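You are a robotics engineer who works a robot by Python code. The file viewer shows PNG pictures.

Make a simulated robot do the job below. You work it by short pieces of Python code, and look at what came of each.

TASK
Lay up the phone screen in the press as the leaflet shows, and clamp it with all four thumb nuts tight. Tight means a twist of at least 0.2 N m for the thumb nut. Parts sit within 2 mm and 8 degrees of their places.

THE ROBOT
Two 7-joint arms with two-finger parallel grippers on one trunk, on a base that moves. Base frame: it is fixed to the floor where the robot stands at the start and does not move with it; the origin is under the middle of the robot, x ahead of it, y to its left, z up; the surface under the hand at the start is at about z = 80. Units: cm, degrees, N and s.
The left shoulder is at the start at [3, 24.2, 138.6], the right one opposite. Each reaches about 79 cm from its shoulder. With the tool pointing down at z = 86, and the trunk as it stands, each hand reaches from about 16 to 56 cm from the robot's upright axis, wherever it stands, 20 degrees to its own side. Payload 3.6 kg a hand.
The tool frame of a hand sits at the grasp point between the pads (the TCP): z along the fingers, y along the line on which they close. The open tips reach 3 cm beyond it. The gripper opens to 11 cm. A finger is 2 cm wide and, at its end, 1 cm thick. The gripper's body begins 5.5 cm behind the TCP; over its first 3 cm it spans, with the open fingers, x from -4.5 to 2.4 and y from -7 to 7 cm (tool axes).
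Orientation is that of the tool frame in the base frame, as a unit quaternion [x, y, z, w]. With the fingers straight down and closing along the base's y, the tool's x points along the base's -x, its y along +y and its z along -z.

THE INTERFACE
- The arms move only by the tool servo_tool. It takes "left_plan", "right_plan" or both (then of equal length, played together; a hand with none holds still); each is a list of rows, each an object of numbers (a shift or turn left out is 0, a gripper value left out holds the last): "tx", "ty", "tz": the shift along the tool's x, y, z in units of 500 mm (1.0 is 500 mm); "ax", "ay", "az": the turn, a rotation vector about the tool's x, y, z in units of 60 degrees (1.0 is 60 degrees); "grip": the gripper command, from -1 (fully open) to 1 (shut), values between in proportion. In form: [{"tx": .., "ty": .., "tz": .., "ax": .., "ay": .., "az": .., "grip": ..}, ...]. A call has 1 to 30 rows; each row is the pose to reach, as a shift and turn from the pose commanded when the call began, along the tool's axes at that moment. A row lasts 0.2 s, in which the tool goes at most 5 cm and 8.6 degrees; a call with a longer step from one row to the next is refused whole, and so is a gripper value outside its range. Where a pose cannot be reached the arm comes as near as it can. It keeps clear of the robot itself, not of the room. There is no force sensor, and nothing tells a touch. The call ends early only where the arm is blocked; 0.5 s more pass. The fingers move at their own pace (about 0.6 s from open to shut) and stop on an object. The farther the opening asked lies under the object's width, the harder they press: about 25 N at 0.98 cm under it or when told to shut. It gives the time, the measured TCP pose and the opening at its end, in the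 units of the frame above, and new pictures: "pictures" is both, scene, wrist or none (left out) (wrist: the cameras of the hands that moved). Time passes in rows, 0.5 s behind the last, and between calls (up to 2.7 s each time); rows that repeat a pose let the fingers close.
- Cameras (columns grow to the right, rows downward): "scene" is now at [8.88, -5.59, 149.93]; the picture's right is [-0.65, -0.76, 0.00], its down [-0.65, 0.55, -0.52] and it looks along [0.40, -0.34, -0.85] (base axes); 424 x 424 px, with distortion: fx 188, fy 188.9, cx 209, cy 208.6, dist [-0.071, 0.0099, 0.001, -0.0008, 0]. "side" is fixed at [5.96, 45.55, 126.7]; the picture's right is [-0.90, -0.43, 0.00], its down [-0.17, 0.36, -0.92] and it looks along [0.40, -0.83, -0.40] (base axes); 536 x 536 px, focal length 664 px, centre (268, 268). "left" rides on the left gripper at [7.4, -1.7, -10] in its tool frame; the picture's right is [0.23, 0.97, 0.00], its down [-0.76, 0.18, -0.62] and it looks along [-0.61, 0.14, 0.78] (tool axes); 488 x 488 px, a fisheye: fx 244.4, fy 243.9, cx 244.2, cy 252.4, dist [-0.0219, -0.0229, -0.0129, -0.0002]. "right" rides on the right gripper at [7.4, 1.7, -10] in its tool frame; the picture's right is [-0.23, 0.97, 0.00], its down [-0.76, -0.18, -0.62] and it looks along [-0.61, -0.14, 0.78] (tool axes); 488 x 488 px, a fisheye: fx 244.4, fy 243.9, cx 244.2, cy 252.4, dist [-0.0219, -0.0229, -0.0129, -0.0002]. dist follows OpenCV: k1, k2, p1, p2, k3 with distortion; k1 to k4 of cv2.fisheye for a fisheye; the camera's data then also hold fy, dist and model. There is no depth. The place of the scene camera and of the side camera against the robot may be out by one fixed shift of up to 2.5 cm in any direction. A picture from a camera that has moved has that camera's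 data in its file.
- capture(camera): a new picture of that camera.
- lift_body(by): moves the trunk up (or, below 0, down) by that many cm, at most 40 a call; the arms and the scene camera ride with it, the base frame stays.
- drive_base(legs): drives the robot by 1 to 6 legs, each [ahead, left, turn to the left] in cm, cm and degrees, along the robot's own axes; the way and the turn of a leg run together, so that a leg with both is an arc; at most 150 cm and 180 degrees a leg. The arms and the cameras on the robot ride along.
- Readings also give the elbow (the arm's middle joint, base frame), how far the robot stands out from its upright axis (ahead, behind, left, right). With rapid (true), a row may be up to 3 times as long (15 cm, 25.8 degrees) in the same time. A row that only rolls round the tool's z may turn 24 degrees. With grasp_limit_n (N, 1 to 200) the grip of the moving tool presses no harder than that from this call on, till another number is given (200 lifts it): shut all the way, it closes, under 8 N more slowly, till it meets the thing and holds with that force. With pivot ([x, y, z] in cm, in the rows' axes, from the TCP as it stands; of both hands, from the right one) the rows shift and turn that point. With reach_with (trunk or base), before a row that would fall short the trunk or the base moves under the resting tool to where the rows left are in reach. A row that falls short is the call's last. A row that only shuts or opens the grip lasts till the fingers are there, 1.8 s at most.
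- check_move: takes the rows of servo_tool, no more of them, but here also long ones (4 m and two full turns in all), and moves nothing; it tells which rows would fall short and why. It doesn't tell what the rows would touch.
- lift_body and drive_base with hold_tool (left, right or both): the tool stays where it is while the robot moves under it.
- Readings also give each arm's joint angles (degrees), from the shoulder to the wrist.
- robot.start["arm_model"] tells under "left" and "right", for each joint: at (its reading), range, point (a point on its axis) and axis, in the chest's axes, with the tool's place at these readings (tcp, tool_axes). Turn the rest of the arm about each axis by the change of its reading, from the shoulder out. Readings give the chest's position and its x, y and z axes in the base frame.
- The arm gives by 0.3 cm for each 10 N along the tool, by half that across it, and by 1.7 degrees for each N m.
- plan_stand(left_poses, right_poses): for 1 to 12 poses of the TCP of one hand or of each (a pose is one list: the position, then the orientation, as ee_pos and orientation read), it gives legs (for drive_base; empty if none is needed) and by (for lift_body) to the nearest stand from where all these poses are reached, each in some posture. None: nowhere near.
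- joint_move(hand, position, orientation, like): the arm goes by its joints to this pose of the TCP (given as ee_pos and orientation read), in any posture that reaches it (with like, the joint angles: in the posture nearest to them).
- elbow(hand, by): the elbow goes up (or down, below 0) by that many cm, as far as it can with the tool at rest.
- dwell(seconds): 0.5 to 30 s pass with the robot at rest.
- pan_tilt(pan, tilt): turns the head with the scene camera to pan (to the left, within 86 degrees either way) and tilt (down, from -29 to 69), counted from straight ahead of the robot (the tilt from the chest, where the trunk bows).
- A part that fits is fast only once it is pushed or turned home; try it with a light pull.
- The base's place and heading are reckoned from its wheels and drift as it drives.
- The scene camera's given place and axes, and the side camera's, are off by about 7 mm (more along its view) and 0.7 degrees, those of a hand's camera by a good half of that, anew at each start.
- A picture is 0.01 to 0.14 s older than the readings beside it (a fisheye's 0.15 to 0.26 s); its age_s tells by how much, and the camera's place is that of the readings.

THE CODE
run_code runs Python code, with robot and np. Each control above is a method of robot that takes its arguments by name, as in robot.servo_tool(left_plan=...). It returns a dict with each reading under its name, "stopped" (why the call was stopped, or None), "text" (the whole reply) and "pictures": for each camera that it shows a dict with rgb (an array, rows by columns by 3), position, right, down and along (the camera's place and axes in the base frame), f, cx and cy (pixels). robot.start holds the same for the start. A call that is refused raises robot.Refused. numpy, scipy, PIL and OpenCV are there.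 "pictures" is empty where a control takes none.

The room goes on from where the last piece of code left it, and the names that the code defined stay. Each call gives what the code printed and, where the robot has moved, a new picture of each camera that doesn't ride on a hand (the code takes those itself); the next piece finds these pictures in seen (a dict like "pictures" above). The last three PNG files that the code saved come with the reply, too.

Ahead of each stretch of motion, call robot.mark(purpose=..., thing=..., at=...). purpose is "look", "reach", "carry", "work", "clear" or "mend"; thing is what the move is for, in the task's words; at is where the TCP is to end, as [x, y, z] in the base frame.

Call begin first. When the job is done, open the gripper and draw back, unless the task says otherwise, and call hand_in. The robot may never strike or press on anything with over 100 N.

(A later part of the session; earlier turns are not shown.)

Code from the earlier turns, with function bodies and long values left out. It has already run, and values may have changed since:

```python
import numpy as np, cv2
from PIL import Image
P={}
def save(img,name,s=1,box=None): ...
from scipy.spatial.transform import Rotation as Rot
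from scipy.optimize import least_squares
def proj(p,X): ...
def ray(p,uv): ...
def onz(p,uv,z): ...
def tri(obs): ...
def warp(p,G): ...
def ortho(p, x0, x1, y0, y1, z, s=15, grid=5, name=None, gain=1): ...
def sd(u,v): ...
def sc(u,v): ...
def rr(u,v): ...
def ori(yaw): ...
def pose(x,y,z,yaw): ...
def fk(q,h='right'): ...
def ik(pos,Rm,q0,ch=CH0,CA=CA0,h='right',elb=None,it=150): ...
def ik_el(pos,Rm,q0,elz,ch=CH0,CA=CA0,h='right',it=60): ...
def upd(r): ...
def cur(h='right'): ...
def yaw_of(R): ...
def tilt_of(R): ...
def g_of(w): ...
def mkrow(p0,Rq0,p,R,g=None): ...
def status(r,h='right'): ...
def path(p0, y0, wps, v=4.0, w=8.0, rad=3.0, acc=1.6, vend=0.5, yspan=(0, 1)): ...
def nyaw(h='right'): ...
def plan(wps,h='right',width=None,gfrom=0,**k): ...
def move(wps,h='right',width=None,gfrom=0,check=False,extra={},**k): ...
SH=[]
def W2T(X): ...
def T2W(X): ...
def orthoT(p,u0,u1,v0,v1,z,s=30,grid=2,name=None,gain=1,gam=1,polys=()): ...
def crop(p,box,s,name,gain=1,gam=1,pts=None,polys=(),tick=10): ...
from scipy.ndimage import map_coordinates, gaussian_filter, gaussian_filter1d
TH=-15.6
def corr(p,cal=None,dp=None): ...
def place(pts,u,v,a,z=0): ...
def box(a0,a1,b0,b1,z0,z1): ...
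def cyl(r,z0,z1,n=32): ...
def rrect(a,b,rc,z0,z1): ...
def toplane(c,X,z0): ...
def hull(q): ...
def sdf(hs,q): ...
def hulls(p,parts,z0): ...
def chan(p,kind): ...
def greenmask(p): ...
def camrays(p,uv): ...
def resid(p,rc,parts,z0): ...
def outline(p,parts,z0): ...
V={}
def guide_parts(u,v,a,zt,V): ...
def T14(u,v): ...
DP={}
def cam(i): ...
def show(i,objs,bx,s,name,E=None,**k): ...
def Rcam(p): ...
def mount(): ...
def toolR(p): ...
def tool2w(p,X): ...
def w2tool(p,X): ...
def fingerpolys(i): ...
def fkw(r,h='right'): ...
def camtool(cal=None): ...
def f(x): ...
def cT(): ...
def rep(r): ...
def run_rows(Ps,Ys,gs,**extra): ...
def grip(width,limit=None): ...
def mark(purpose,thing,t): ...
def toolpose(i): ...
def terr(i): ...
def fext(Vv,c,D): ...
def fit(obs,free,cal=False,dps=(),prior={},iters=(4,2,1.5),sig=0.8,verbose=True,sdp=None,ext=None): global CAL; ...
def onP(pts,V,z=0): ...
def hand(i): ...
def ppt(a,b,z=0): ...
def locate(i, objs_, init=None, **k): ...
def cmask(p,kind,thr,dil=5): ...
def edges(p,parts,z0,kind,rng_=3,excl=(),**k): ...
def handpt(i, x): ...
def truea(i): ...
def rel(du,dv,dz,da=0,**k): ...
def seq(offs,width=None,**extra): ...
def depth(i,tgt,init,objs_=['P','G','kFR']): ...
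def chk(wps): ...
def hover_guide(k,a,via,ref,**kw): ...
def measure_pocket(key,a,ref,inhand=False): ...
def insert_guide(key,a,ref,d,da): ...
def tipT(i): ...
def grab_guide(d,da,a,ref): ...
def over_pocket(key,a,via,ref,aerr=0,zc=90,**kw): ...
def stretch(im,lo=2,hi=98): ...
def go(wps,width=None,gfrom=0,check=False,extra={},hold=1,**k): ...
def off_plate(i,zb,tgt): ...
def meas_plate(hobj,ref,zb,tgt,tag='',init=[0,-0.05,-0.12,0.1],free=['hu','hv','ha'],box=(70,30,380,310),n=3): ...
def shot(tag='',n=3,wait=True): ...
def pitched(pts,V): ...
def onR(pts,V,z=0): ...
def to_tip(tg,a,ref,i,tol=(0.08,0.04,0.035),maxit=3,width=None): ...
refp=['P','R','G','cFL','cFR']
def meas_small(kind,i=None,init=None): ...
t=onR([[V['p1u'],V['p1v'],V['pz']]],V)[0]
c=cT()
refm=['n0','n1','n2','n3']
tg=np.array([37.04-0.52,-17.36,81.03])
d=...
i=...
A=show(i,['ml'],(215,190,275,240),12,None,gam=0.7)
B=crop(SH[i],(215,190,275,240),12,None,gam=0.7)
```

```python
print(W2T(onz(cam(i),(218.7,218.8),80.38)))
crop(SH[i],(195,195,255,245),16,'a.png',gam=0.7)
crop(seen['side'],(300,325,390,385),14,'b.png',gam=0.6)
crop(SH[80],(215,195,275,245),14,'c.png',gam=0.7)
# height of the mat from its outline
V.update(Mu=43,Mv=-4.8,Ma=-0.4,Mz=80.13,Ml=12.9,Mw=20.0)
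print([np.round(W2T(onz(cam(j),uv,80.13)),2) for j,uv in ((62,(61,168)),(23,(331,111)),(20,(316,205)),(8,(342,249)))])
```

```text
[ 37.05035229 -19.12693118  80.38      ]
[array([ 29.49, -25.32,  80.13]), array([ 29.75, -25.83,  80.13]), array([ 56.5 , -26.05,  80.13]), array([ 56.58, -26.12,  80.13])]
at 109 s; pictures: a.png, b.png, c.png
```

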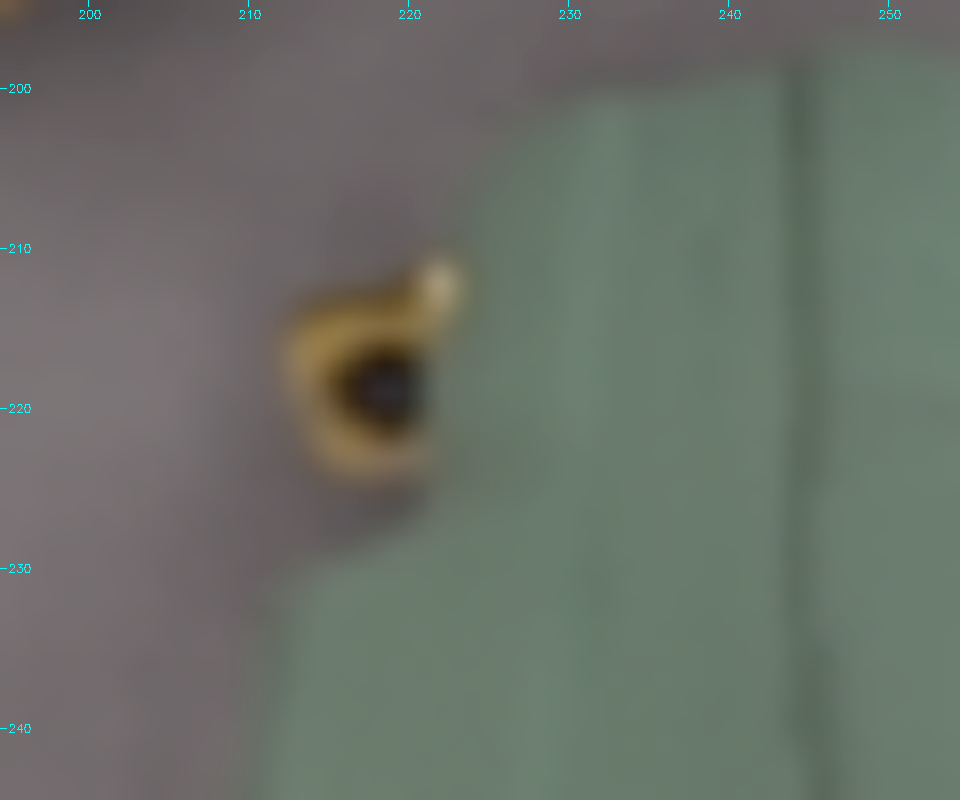

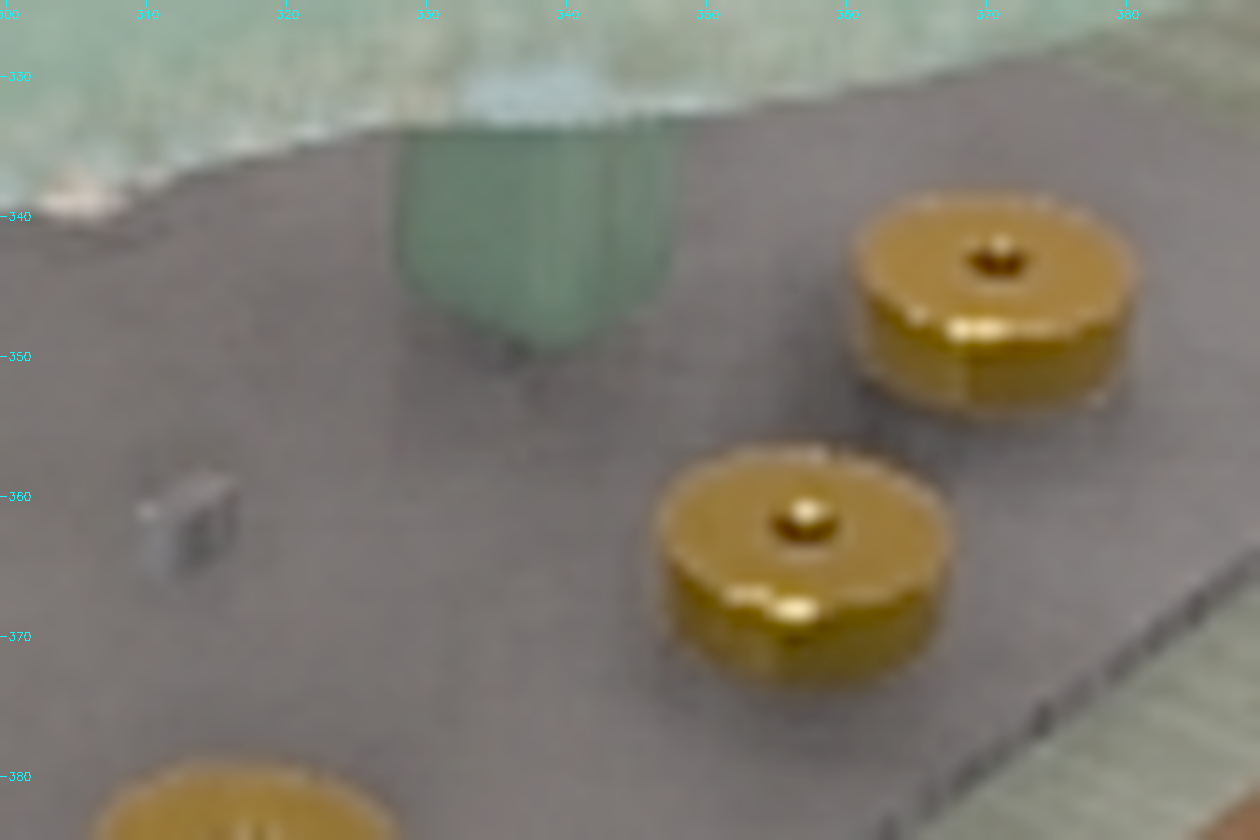

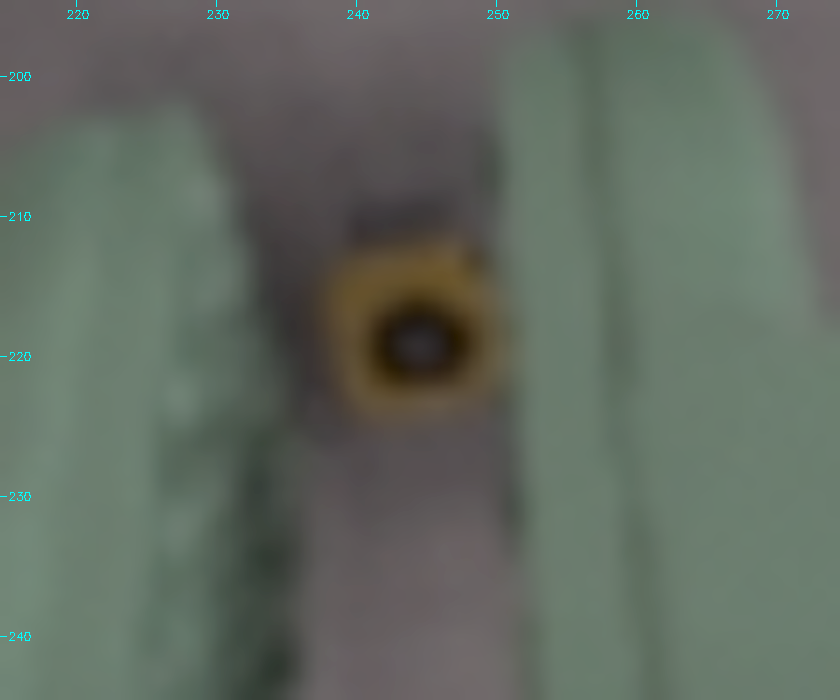

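```python
mark('mend','camera module',[37.05,-19.6,83.4]);c=cT()
go([[c[0],c[1],85.2,0],[37.1,-19.55,85.2,0],[37.1,-19.55,84.7,89.5]],rad=0.7,v=2,hold=0,width=1.4,gfrom=0.3,yspan=(0.15,0.95))
i=shot('cam hover2',n=10);locate(i,refm+['G'],init=[-0.05,-0.08,-0.15,0.0]);print(tipT(i),truea(i))
V.update(mu=37.05,mv=-19.13,ma=0.,mz=80.4,mlz=80.4,mH=0.28)
fit([(i,'ml')],['mu','mv'],iters=(3,2,1.2))
fit([(i,'ml'),(81,'ml')],['mu','mv','mlz'],iters=(1.5,1.2))
fit([(i,'mb')],['ma','mz','mH','ms'],iters=(2,1.2))
A=show(i,['mb','ml'],(215,180,275,230),12,None,gam=0.8);B=crop(SH[i],(215,180,275,230),12,None,gam=0.8);Image.fromarray(np.hstack([A,B])).save('a.png')
```

```text
t 112.1 cmdT [ 37.1  -19.55  84.7   89.5 ] meas-cmd [-0.04 -0.15 -0.11] 0.0 tilt [-0.34 -0.12] w 1.39 q [ 48  68 -80 127  81 -89  15] elz 113.47 chz 123.63 stop None
shot 82 cam hover2 cam-cmd(tool) [ 7.39  1.7  -9.99] rot [-0.27  0.12  0.16]
dp 82 [-0.01 -0.05  0.11 -0.05 -0.15 -0.06] true-cmd [ 0.08 -0.16 -0.15 -0.11  0.21 -0.05]
res 82n2:67/0.23 82n3:92/0.33 82G:111/0.15
[ 37.18313761 -19.71203525  81.34412484] 89.44956274365012
mu=37.050(0.02) mv=-19.073(0.02)
res 82ml:33/0.26
mu=37.016(0.01) mv=-19.123(0.01) mlz=80.473(0.02)
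res 82ml:33/0.20 81ml:33/0.23
ma=-2.532(3.06) mz=80.509(0.04) mH=0.139(0.07) ms=0.373(0.01)
res 82mb:55/0.24
at 113 s; pictures: scene, side, a.png
```

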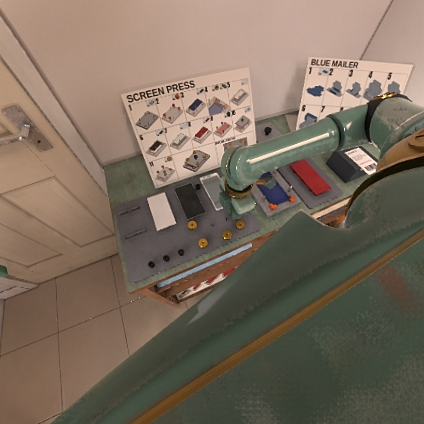

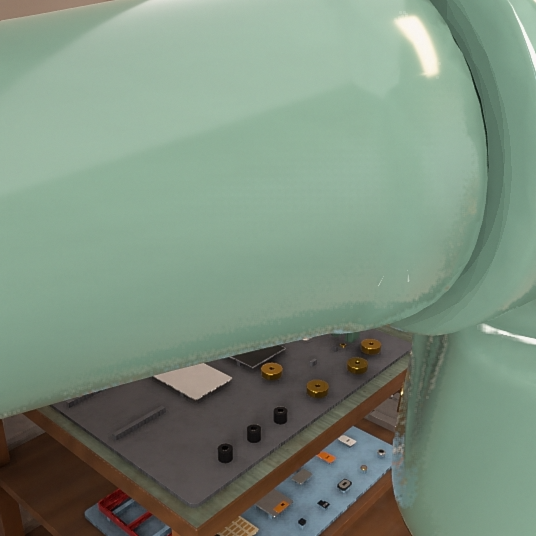

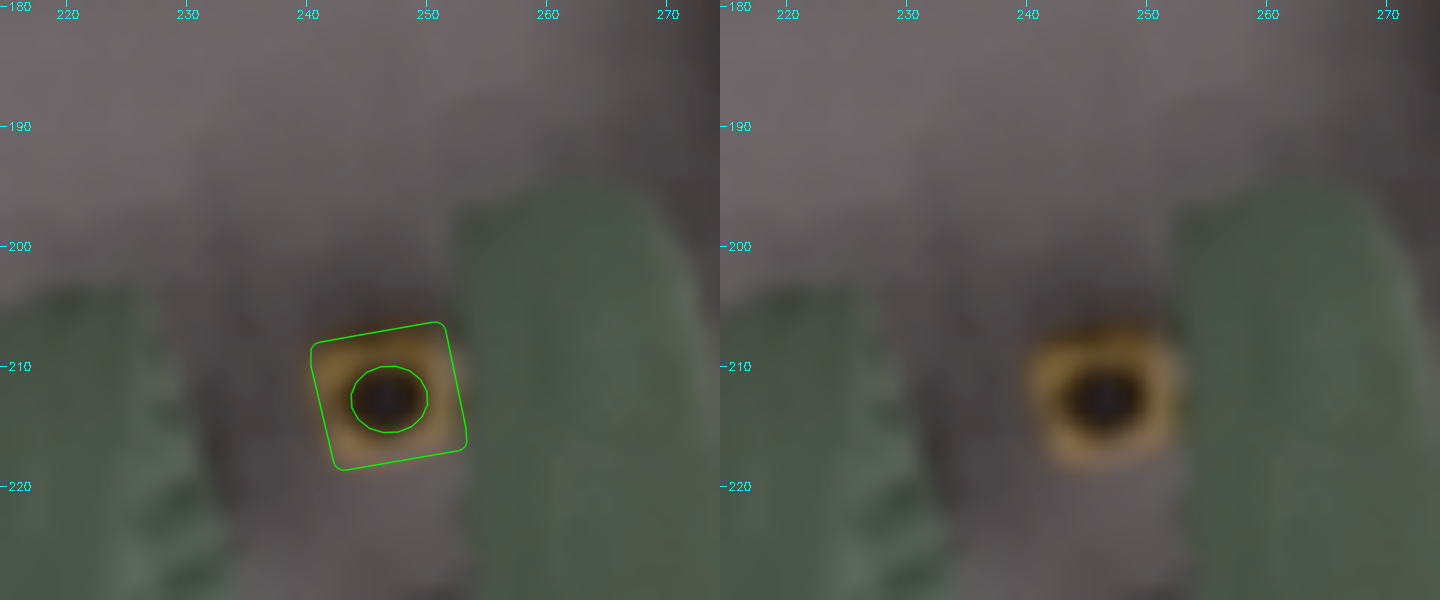

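```python
refq=['n2','n3','G']
tg=np.array([37.02,-19.47,80.2]);d=tg-tipT(i)
rel(d[0]*0.85,d[1]*0.8,d[2],-1.0,hold=0)
i=shot('adj');locate(i,refq,init=[0.05,-0.12,-0.13,-0.05],verbose=2);d=tg-tipT(i);print(d,truea(i))
fit([(i,'ml')],['mu','mv'],iters=(2,1.2))
A=show(i,['ml'],(215,190,275,240),12,None,gam=0.7);B=crop(SH[i],(215,190,275,240),12,None,gam=0.7);Image.fromarray(np.hstack([A,B])).save('a.png')
```

```text
t 113.3 cmdT [ 36.96 -19.36  83.56  88.5 ] meas-cmd [ 0.01 -0.09  0.03] 0.01 tilt [-0.34 -0.11] w 1.39 q [ 47  66 -80 126  79 -88  16] elz 112.36 chz 123.62 stop None
shot 83 adj cam-cmd(tool) [  7.39   1.74 -10.03] rot [-0.37  0.1  -0.01]
dp 83 [-0.02 -0.15 -0.02  0.01 -0.08 -0.07] true-cmd [ 0.05 -0.07 -0.11 -0.06  0.23 -0.01]
[ 0.01328803 -0.04471663 -0.03839316] 88.49341889020764
mu=37.034(0.02) mv=-19.096(0.02)
res 83ml:36/0.38
at 114 s; pictures: scene, side, a.png
```

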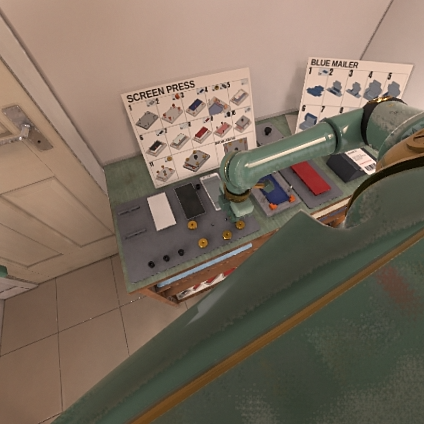

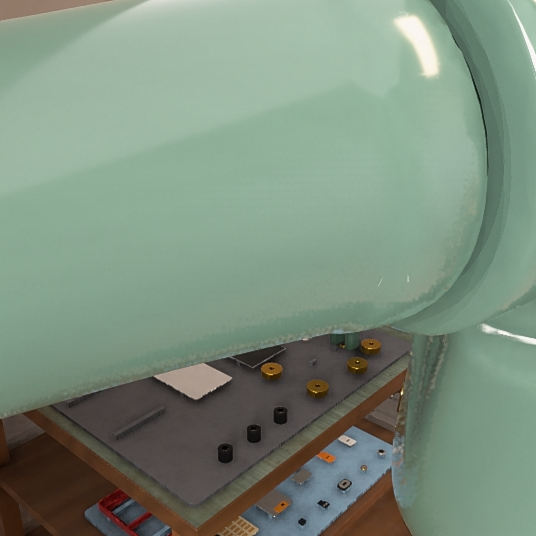

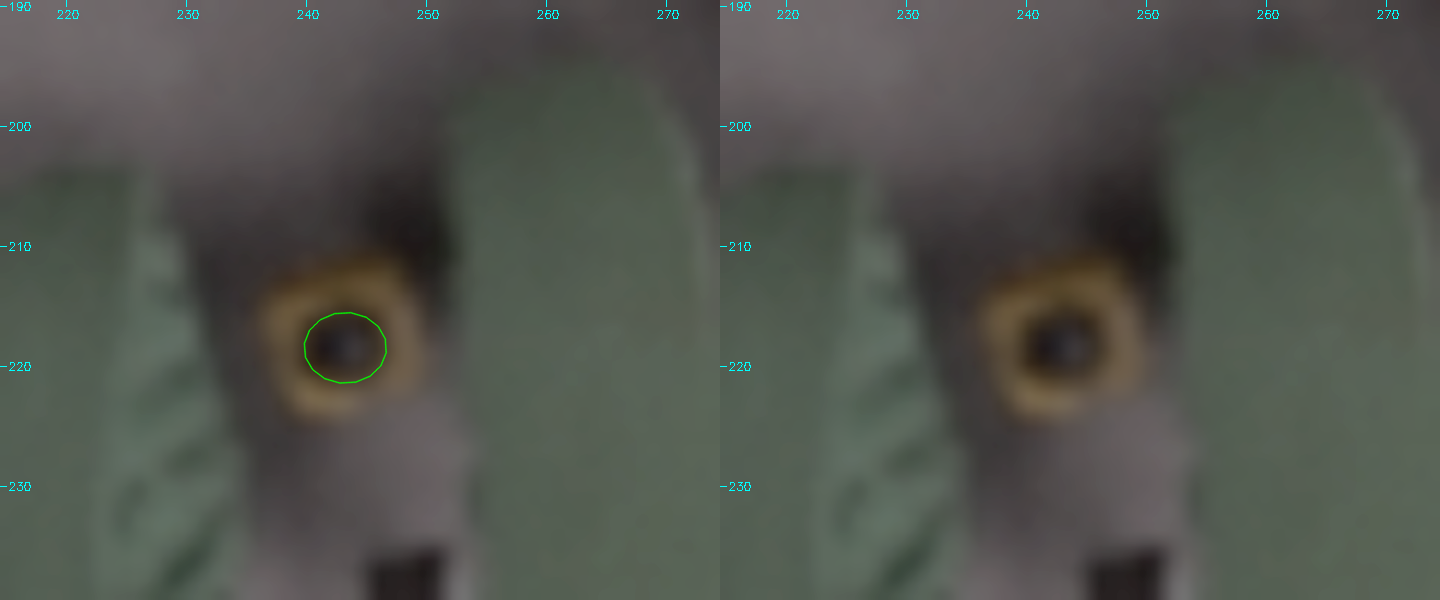

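```python
seq([[0,0,-0.05]],width=0.95)
r=grip(0,5)
i=shot('cam gripped2',n=10);locate(i,refq,init=[0.05,-0.07,-0.11,0],verbose=2);print(tipT(i),truea(i))
A=show(i,['ml'],(215,190,275,240),12,None,gam=0.7);B=crop(SH[i],(215,190,275,240),12,None,gam=0.7);Image.fromarray(np.hstack([A,B])).save('a.png')
```

```text
t 114.1 cmdT [ 36.96 -19.36  83.51  88.5 ] meas-cmd [-0.01  0.    0.15] 0.01 tilt [-0.34 -0.11] w 1.1 q [ 47  67 -80 126  79 -88  16] elz 112.56 chz 123.63 stop None
t 115.3 cmdT [ 36.96 -19.36  83.51  88.5 ] meas-cmd [0.01 0.02 0.17] -0.05 tilt [-0.04  0.25] w 0.65 q [ 47  67 -80 126  79 -87  15] elz 112.57 chz 123.63 stop None
shot 84 cam gripped2 cam-cmd(tool) [ 7.42  1.7  -9.97] rot [-0.23 -0.29  0.01]
dp 84 [-0.01 -0.16 -0.02 -0.07 -0.13 -0.04] true-cmd [ 0.06 -0.09 -0.09  0.33  0.07 -0.03]
[ 37.02584862 -19.44958642  80.2084941 ] 88.46892024460118
at 116 s; pictures: scene, side, a.png
```

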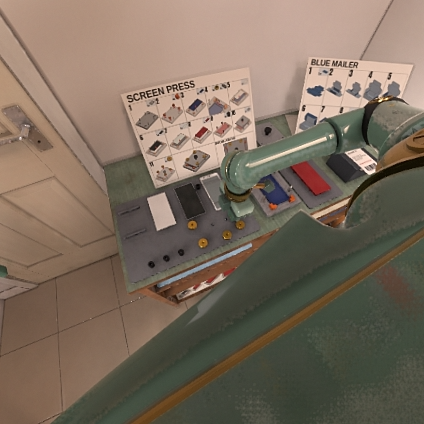

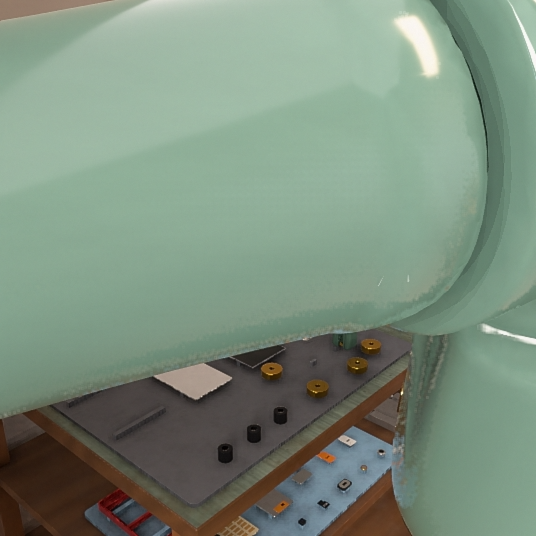

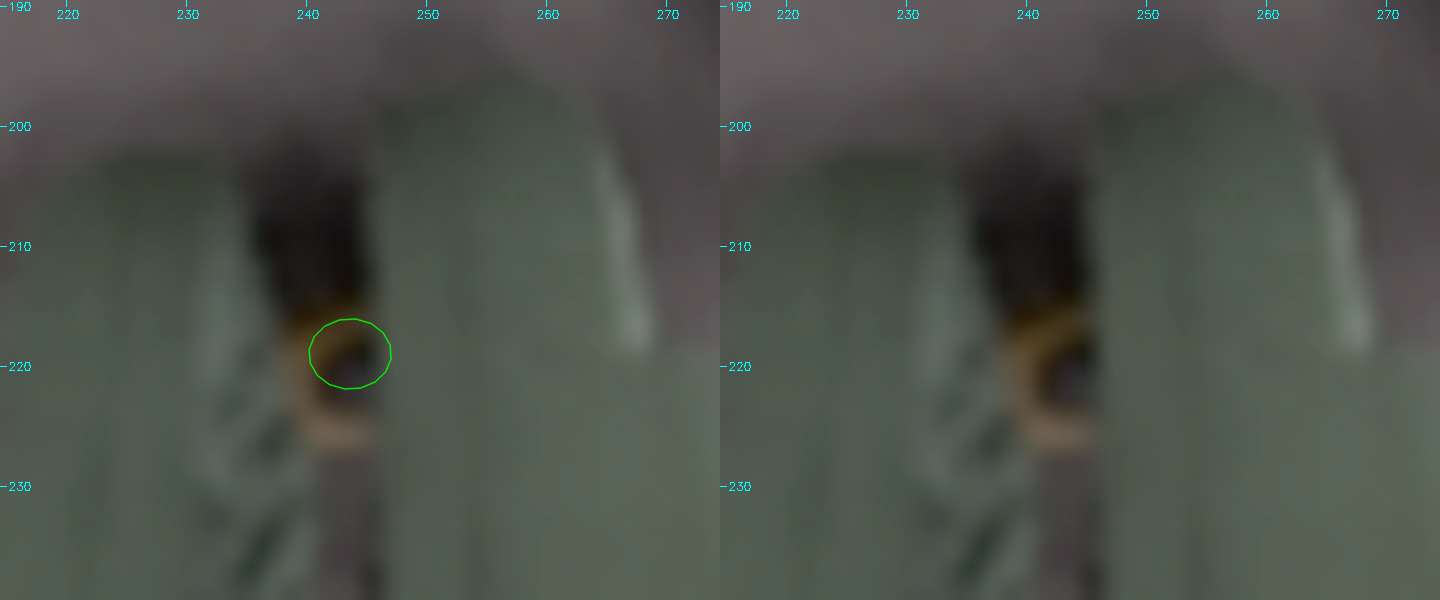

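```python
def sideshot(n=12):
    ps=[robot.capture(camera='side')['pictures']['side'] for _ in range(n)];p=dict(ps[-1]);ims=[np.array(a['rgb'],float) for a in ps];m=np.mean([a.mean() for a in ims])
    p['rgb']=np.clip(np.mean([a*m/a.mean() for a in ims],0)+0.5,0,255).astype(np.uint8);return p
S1=sideshot()
pts=[(V['n3u'],V['n3v'],81.45),(V['n2u'],V['n2v'],81.45),(V['n1u'],V['n1v'],81.45),(V['n0u'],V['n0v'],81.45),(37.04,-17.36,81.18),(37.09,-12.57,81.17)]
uvs=[(370.8,343.2),(357.0,362.0),sd(1110,463),sd(927,393),(335,344.2),(312.8,357.3)]
def sidecam(x):
    o=dict(S1);Q=Rot.from_rotvec(np.radians(x[:3])).as_matrix();o.update(position=S1['position']+x[3:],right=Q@S1['right'],down=Q@S1['down'],along=Q@S1['along']);return o
s=least_squares(lambda x:np.r_[(proj(sidecam(x),T2W(np.array(pts)))-np.array(uvs)).ravel()/0.3,x[:3]/0.7,x[3:]/1.5],np.zeros(6));print(np.round(s.x,2),np.round(s.fun[:12]*0.3,1));SX=s.x
lens=(243.8,221.0)
hy=[onz(cam(i),lens,z) for z in (80.47,80.77)];print([W2T(a) for a in hy],proj(sidecam(SX),np.array(hy)))
crop(S1,(325,328,365,358),32,'a.png',gam=0.6,pts=proj(sidecam(SX),np.array(hy)),tick=5);
```

```text
[ 0.15 -0.    0.23 -0.92  1.77 -0.64] [-0.2  0.1  0.1  0.2  0.1 -0.2 -0.2  0.   0.1 -0.5  0.1  0.3]
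[array([ 37.06387869, -18.95456043,  80.47      ]), array([ 37.01888409, -19.13094025,  80.77      ])] [[341.69213166 343.80159742]
 [342.81319935 341.50758405]]
at 116 s; pictures: a.png
```

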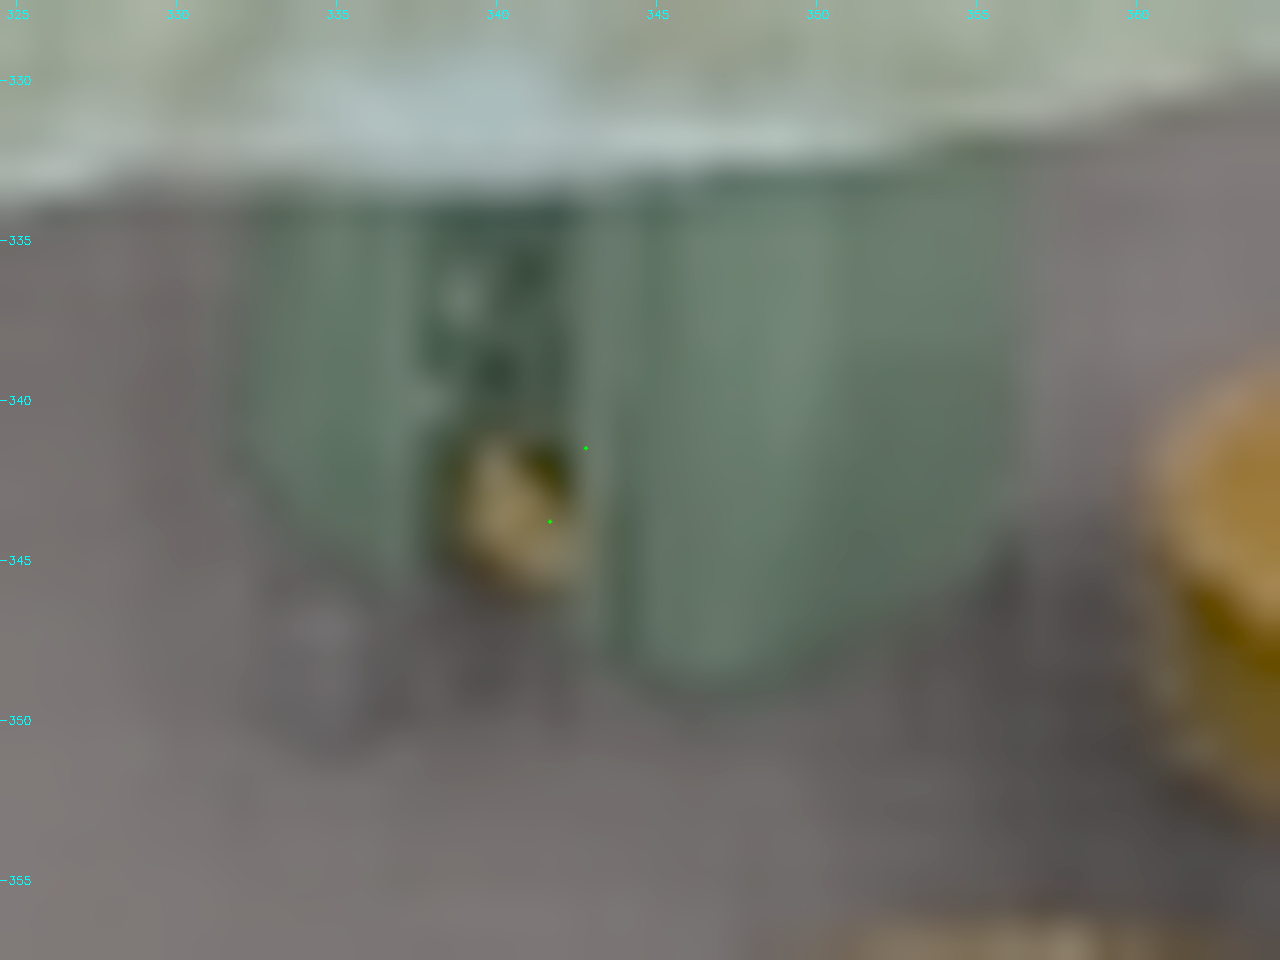

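```python
def norm_patch(p):
    a=np.array(p['rgb'],float);ref=a[352:360,325:335].mean((0,1));return a/ref
A0=(norm_patch(P['side'])+norm_patch(robot.start['pictures']['side']))/2;A1=norm_patch(S1)
def feat(a): return np.stack([a[...,0]-a[...,2],a[...,0]],-1)
F0,F1=feat(A0),feat(A1)
yy,xx=np.mgrid[340.5:347:0.25,338.5:342.3:0.25];best=[]
for dx in np.arange(6,9.5,0.1):
    for dy in np.arange(-3.5,0.5,0.1):
        sc_=0
        for k in range(2):
            a=map_coordinates(F0[...,k],[yy-dy,xx-dx],order=1).ravel();b=map_coordinates(F1[...,k],[yy,xx],order=1).ravel();sc_+=np.corrcoef(a,b)[0,1]
        best.append((sc_,dx,dy))
best.sort(reverse=True);print(np.round(best[:4],2));dx,dy=best[0][1:]
u0=proj(sidecam(SX),T2W(np.array([37.04,-17.36,81.18])))
X,res=tri([(cam(i),lens),(sidecam(SX),u0+[dx,dy])]);print(W2T(X),res)
zs=np.arange(80.4,80.85,0.05);print([(round(z,2),np.round(proj(sidecam(SX),onz(cam(i),lens,z))-u0-[dx,dy],1)) for z in zs])
Image.fromarray(np.hstack([crop(P['side'],(327,337,345,355),36,None,gam=0.6,tick=5),crop(S1,(334,335,352,353),36,None,gam=0.6,tick=5)])).save('a.png')
```

```text
[[ 1.76  7.5  -1.4 ]
 [ 1.76  7.4  -1.4 ]
 [ 1.75  7.4  -1.5 ]
 [ 1.75  7.6  -1.4 ]]
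[ 37.02386104 -19.0799281   80.6734484 ] [array([ 0.1, -0.1]), array([-0.1, -0.1])]
[(np.float64(80.4), array([-1.2,  2. ])), (np.float64(80.45), array([-1. ,  1.6])), (np.float64(80.5), array([-0.8,  1.2])), (np.float64(80.55), array([-0.6,  0.9])), (np.float64(80.6), array([-0.4,  0.5])), (np.float64(80.65), array([-0.2,  0.1])), (np.float64(80.7), array([-0.1, -0.3])), (np.float64(80.75), array([ 0.1, -0.7])), (np.float64(80.8), array([ 0.3, -1. ]))]
at 116 s; pictures: a.png
```

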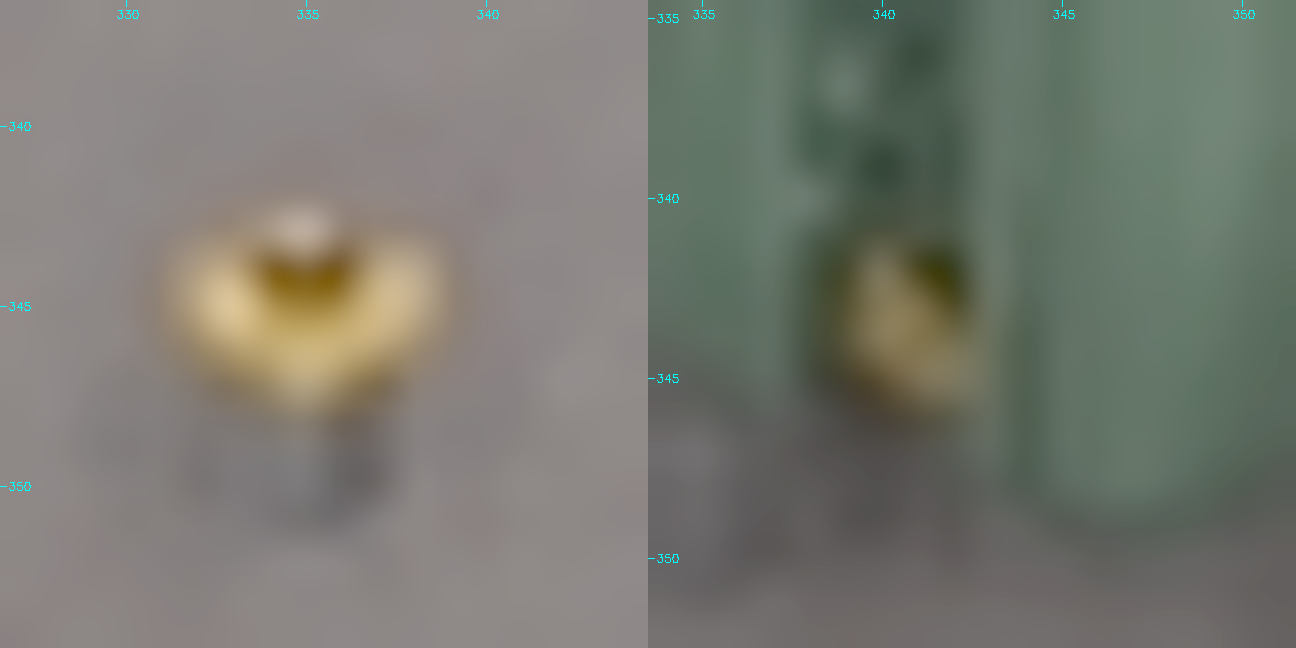

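```python
t_,Rt_=toolpose(i);hx=W2T(ori(TH).as_matrix()@(Rt_.T@(X-t_)));print(hx)
V.update(hmu=hx[0],hmv=0.0,hmz=hx[2],hma=-90.);iM=i
def last_err():
    e=terr([j for j in range(len(SH)) if 'cmd' in SH[j] and j in DP][-1]);return [e[0],e[1],e[2],e[5]]
def meas_mod(init=None):
    e=last_err() if init is None else init
    i=shot('mod',n=8);locate(i,refp,init=e)
    fit([(i,'R')],['Ru','Rv','Ra'],iters=(1.5,),verbose=2,prior={'Ru':0.03,'Rv':0.03,'Ra':0.1})
    b=handpt(i,[V['hmu'],V['hmv'],V['hmz']-0.27]);t=onR([[V['p2u'],V['p2v'],V['pz']]],V)[0];d=t-b
    print('d',np.round(d,3),'a',round(truea(i),2),'tip',np.round(tipT(i),2))
    A=show(i,['Rp1','Rp2','R'],(205,180,285,260),9,None,gam=0.6);B=crop(SH[i],(205,180,285,260),9,None,gam=0.6);Image.fromarray(np.hstack([A,B])).save('a.png');return i,d
t=onR([[V['p2u'],V['p2v'],V['pz']]],V)[0];print(t)
mark('carry','camera module',[t[0],t[1]-0.37,85.1]);c=cT()
go([[c[0],c[1],88.6,0],[t[0]-0.03,t[1]-0.37+0.12,88.6,0],[t[0]-0.03,t[1]-0.37+0.12,85.9,89.6]],rad=2.5,v=3.5,hold=0)
refp=['P','R','cFL','cFR','cNR'];i,d=meas_mod([0.03,-0.12,-0.13,0])
```

```text
[ 0.37212562  0.01249835 -2.7471825 ]
[ 48.98484541 -34.8578005   81.69650563]
t 118.1 cmdT [ 48.95 -35.11  85.9   89.6 ] meas-cmd [-0.03  0.11 -0.14] -0.1 tilt [-0.11 -0.23] w 0.65 q [ 50  78 -72 100  98 -77 -29] elz 117.5 chz 123.63 stop None
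shot 85 mod cam-cmd(tool) [  7.1    1.8  -10.11] rot [-0.2   0.18  0.04]
dp 85 [ 0.15 -0.31 -0.19 -0.15 -0.4  -0.07] true-cmd [-0.04 -0.15 -0.04  0.04 -0.05 -0.23]
res 85P:169/0.64 85R:235/0.32 85cFL:7/0.18 85cFR:116/0.14 85cNR:49/0.17
Ru=42.118(0.01) Rv=-36.613(0.00) Ra=-0.320(0.06)
d [ 0.079  0.053 -1.149] a 89.37 tip [ 48.92 -35.26  82.65]
at 119 s; pictures: scene, side, a.png
```

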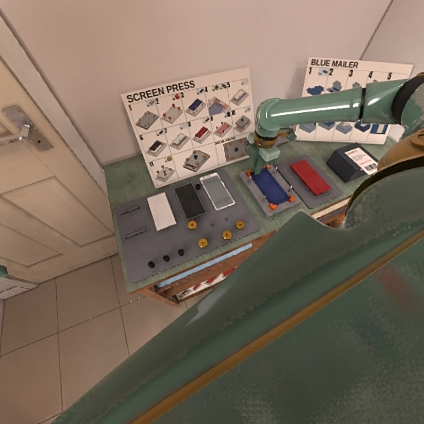

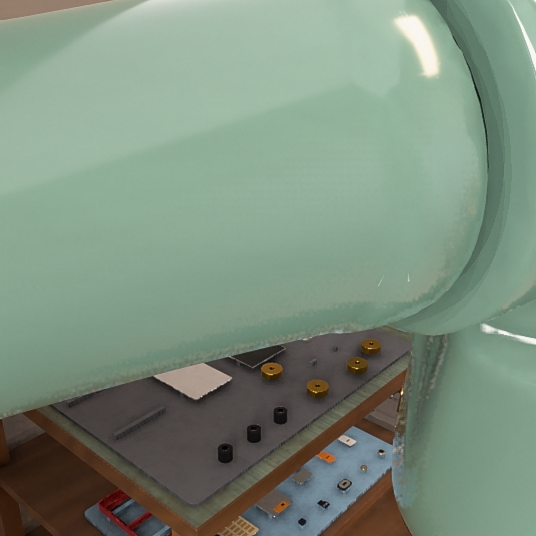

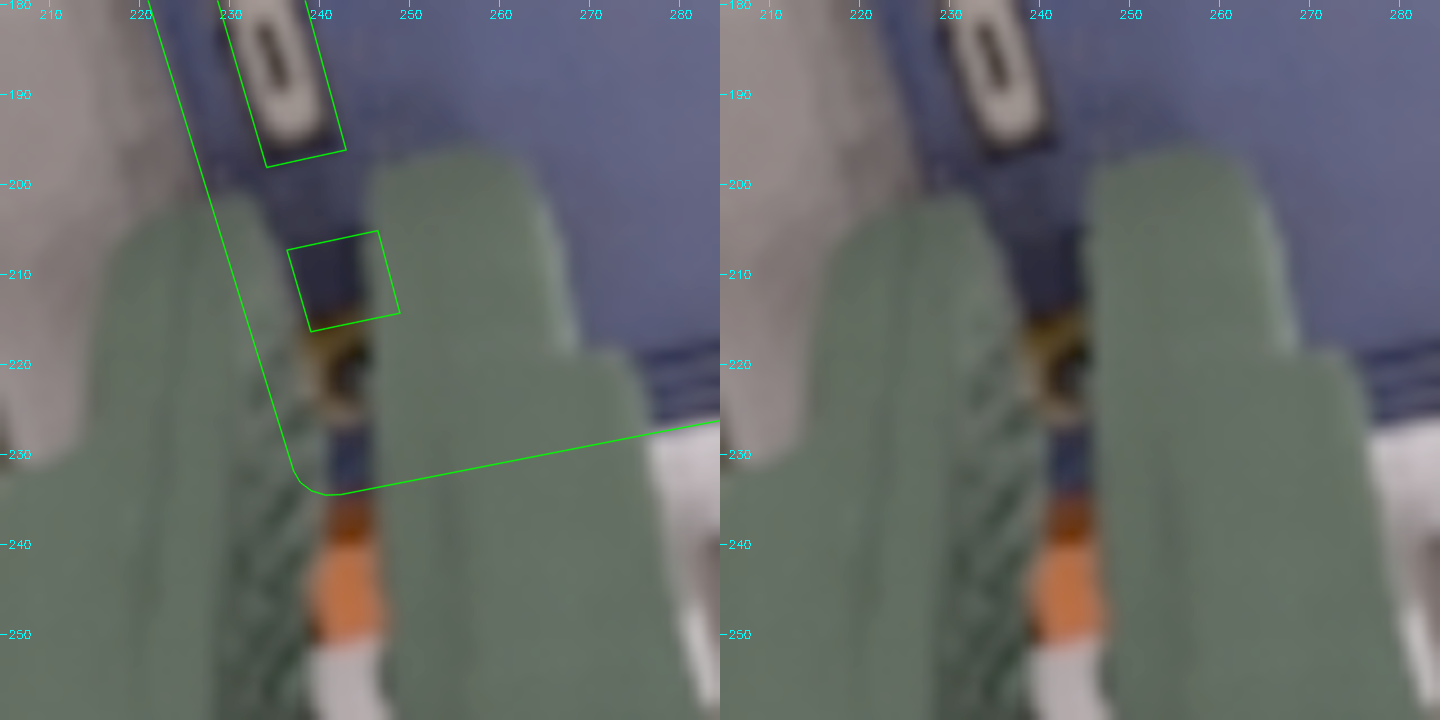

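```python
show(i,['P','R','cFL','cFR','cNR','cNL'],(150,70,480,300),4.3,'a.png',gam=0.7)
e0=DP[i].copy()
V.update(Ru=42.099,Rv=-36.635,Ra=-0.352)
for rf in (['P'],['R','Rp1'],['cFR','cNR','R']):
    fit([(i,o) for o in rf],[],dps=(i,),iters=(2,1.5));b=handpt(i,[V['hmu'],V['hmv'],V['hmz']-0.27]);t=onR([[V['p2u'],V['p2v'],V['pz']]],V)[0];print(rf,np.round(t-b,3),np.round(tipT(i),2))
```

```text
dp 85 [ 0.01 -0.16 -0.21 -0.06 -0.33 -0.13] true-cmd [ 0.03 -0.06 -0.1  -0.13  0.05 -0.25]
res 85P:171/0.14
['P'] [-0.    -0.058 -1.082] [ 48.98 -35.17  82.59]
dp 85 [ 0.02 -0.15 -0.15 -0.15 -0.41 -0.07] true-cmd [-0.04 -0.17 -0.04 -0.12  0.06 -0.19]
res 85R:236/0.22 85Rp1:61/0.41
['R', 'Rp1'] [ 0.062  0.045 -1.148] [ 48.92 -35.27  82.65]
dp 85 [-0.03 -0.18 -0.14 -0.16 -0.39 -0.08] true-cmd [-0.05 -0.15 -0.05 -0.17  0.02 -0.18]
res 85cFR:125/0.10 85cNR:41/0.32 85R:237/0.26
['cFR', 'cNR', 'R'] [ 0.077  0.029 -1.139] [ 48.9  -35.26  82.64]
at 119 s; pictures: a.png
```

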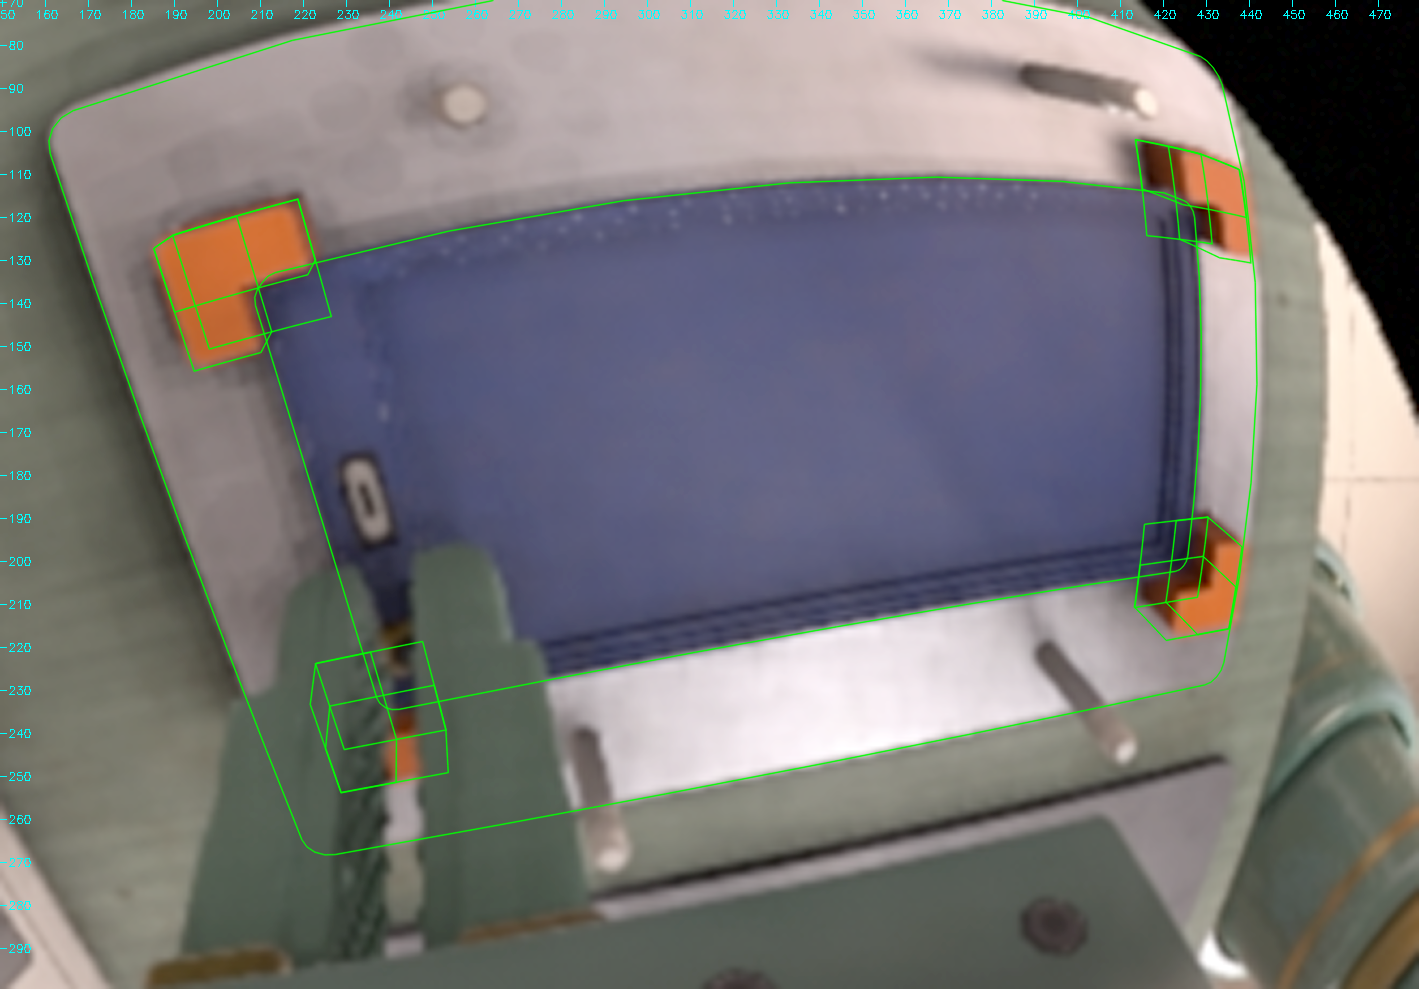

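```python
def loc_press(i,init=None,extra=[]):
    locate(i,['P']+extra,init=last_err() if init is None else init,verbose=False)
    fit([(i,'R')],['Ru','Rv','Ra'],iters=(2.5,1.5),verbose=False)
    fit([(i,o) for o in ['P','R']+extra],['Ru','Rv','Ra'],dps=(i,),iters=(1.5,))
def meas_mod(i=None):
    if i is None:
        e=last_err();i=shot('mod',n=8)
    else: e=last_err()
    loc_press(i,e)
    b=handpt(i,[V['hmu'],V['hmv'],V['hmz']-0.27]);t=onR([[V['p2u'],V['p2v'],V['pz']]],V)[0];d=t-b
    print('d',np.round(d,3),'a',round(truea(i),2),'tip',np.round(tipT(i),2))
    A=show(i,['Rp1','Rp2','R'],(205,170,285,250),9,None,gam=0.6);B=crop(SH[i],(205,170,285,250),9,None,gam=0.6);Image.fromarray(np.hstack([A,B])).save('a.png');return i,d
i,d=meas_mod(i)
rel(d[0]*0.7,d[1]*0.7,81.92-tipT(i)[2],0.2,hold=0)
i,d=meas_mod()
```

```text
Ru=42.167(0.01) Rv=-36.539(0.01) Ra=-0.270(0.11)
dp 85 [-0.01 -0.22 -0.18 -0.08 -0.32 -0.1 ] true-cmd [ 0.01 -0.06 -0.07 -0.13 -0.01 -0.22]
res 85P:171/0.11 85R:237/0.22
d [ 0.079  0.048 -1.12 ] a 89.38 tip [ 48.97 -35.17  82.62]
t 119.2 cmdT [ 49.01 -35.07  85.2   89.8 ] meas-cmd [-0.03  0.12  0.01] 0.11 tilt [-0.18 -0.14] w 0.65 q [ 50  78 -72  98  97 -76 -30] elz 117.49 chz 123.63 stop None
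shot 86 mod cam-cmd(tool) [  7.35   1.68 -10.03] rot [-0.21  0.24 -0.15]
Ru=42.172(0.01) Rv=-36.537(0.01) Ra=-0.226(0.11)
dp 86 [ 0.01 -0.18 -0.09 -0.08 -0.1  -0.01] true-cmd [ 0.04 -0.11 -0.07 -0.18  0.04  0.06]
res 86P:167/0.11 86R:225/0.19
d [ 0.001  0.068 -0.415] a 89.86 tip [ 49.05 -35.19  81.92]
at 120 s; pictures: scene, side, a.png
```

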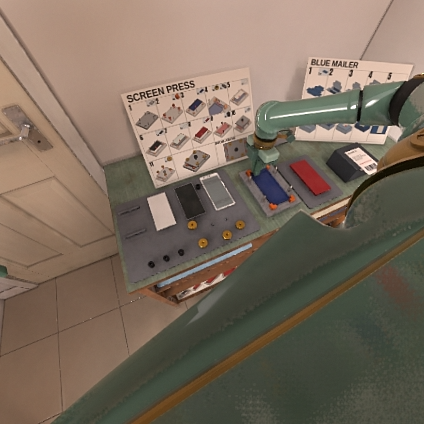

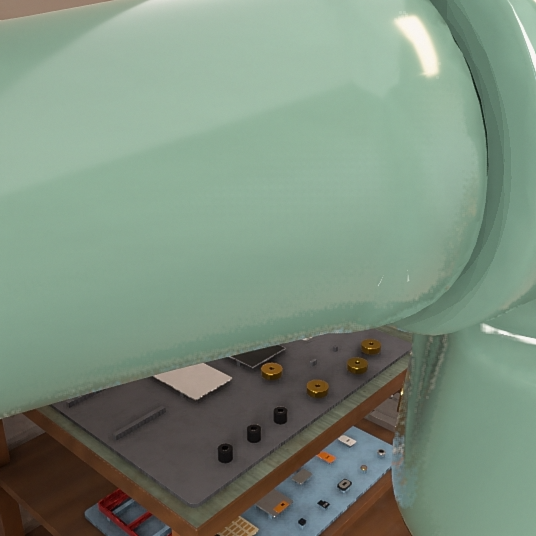

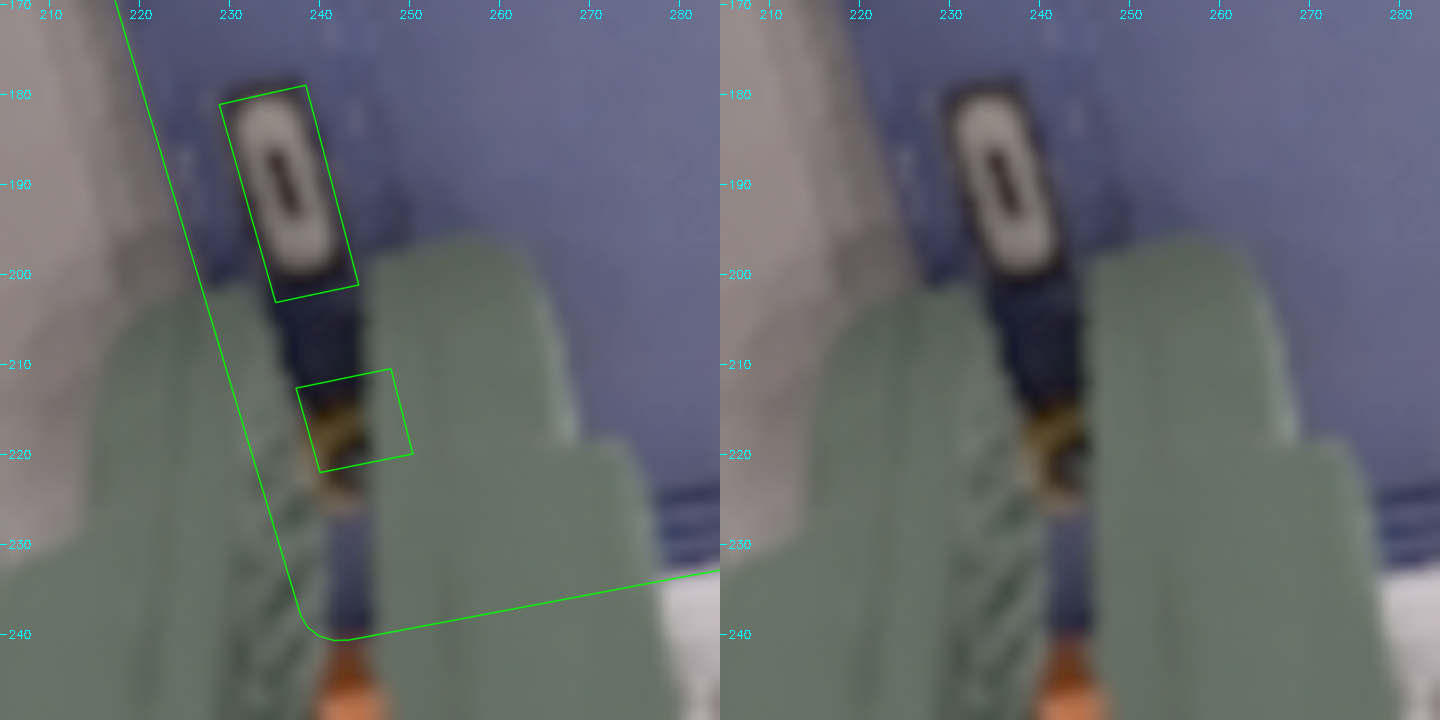

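```python
V.update(p1v=0.0,p2v=1.80,p2u=6.885,p1u=6.895)
rel(0.005,0.035,-0.09,0,hold=0)
i,d=meas_mod()
```

```text
t 120.1 cmdT [ 49.02 -35.04  85.11  89.8 ] meas-cmd [-0.1   0.07  0.  ] 0.27 tilt [-0.18 -0.14] w 0.65 q [ 50  78 -72  98  97 -76 -30] elz 117.36 chz 123.63 stop None
shot 87 mod cam-cmd(tool) [  7.33   1.77 -10.11] rot [-0.1   0.34 -0.09]
Ru=42.162(0.01) Rv=-36.533(0.01) Ra=-0.224(0.11)
dp 87 [ 0.05 -0.22 -0.04 -0.02 -0.15 -0.04] true-cmd [ 0.06 -0.13 -0.02 -0.24 -0.1   0.05]
res 87P:167/0.12 87R:236/0.20
d [-0.024  0.039 -0.366] a 89.85 tip [ 49.08 -35.17  81.87]
at 121 s; pictures: scene, side, a.png
```

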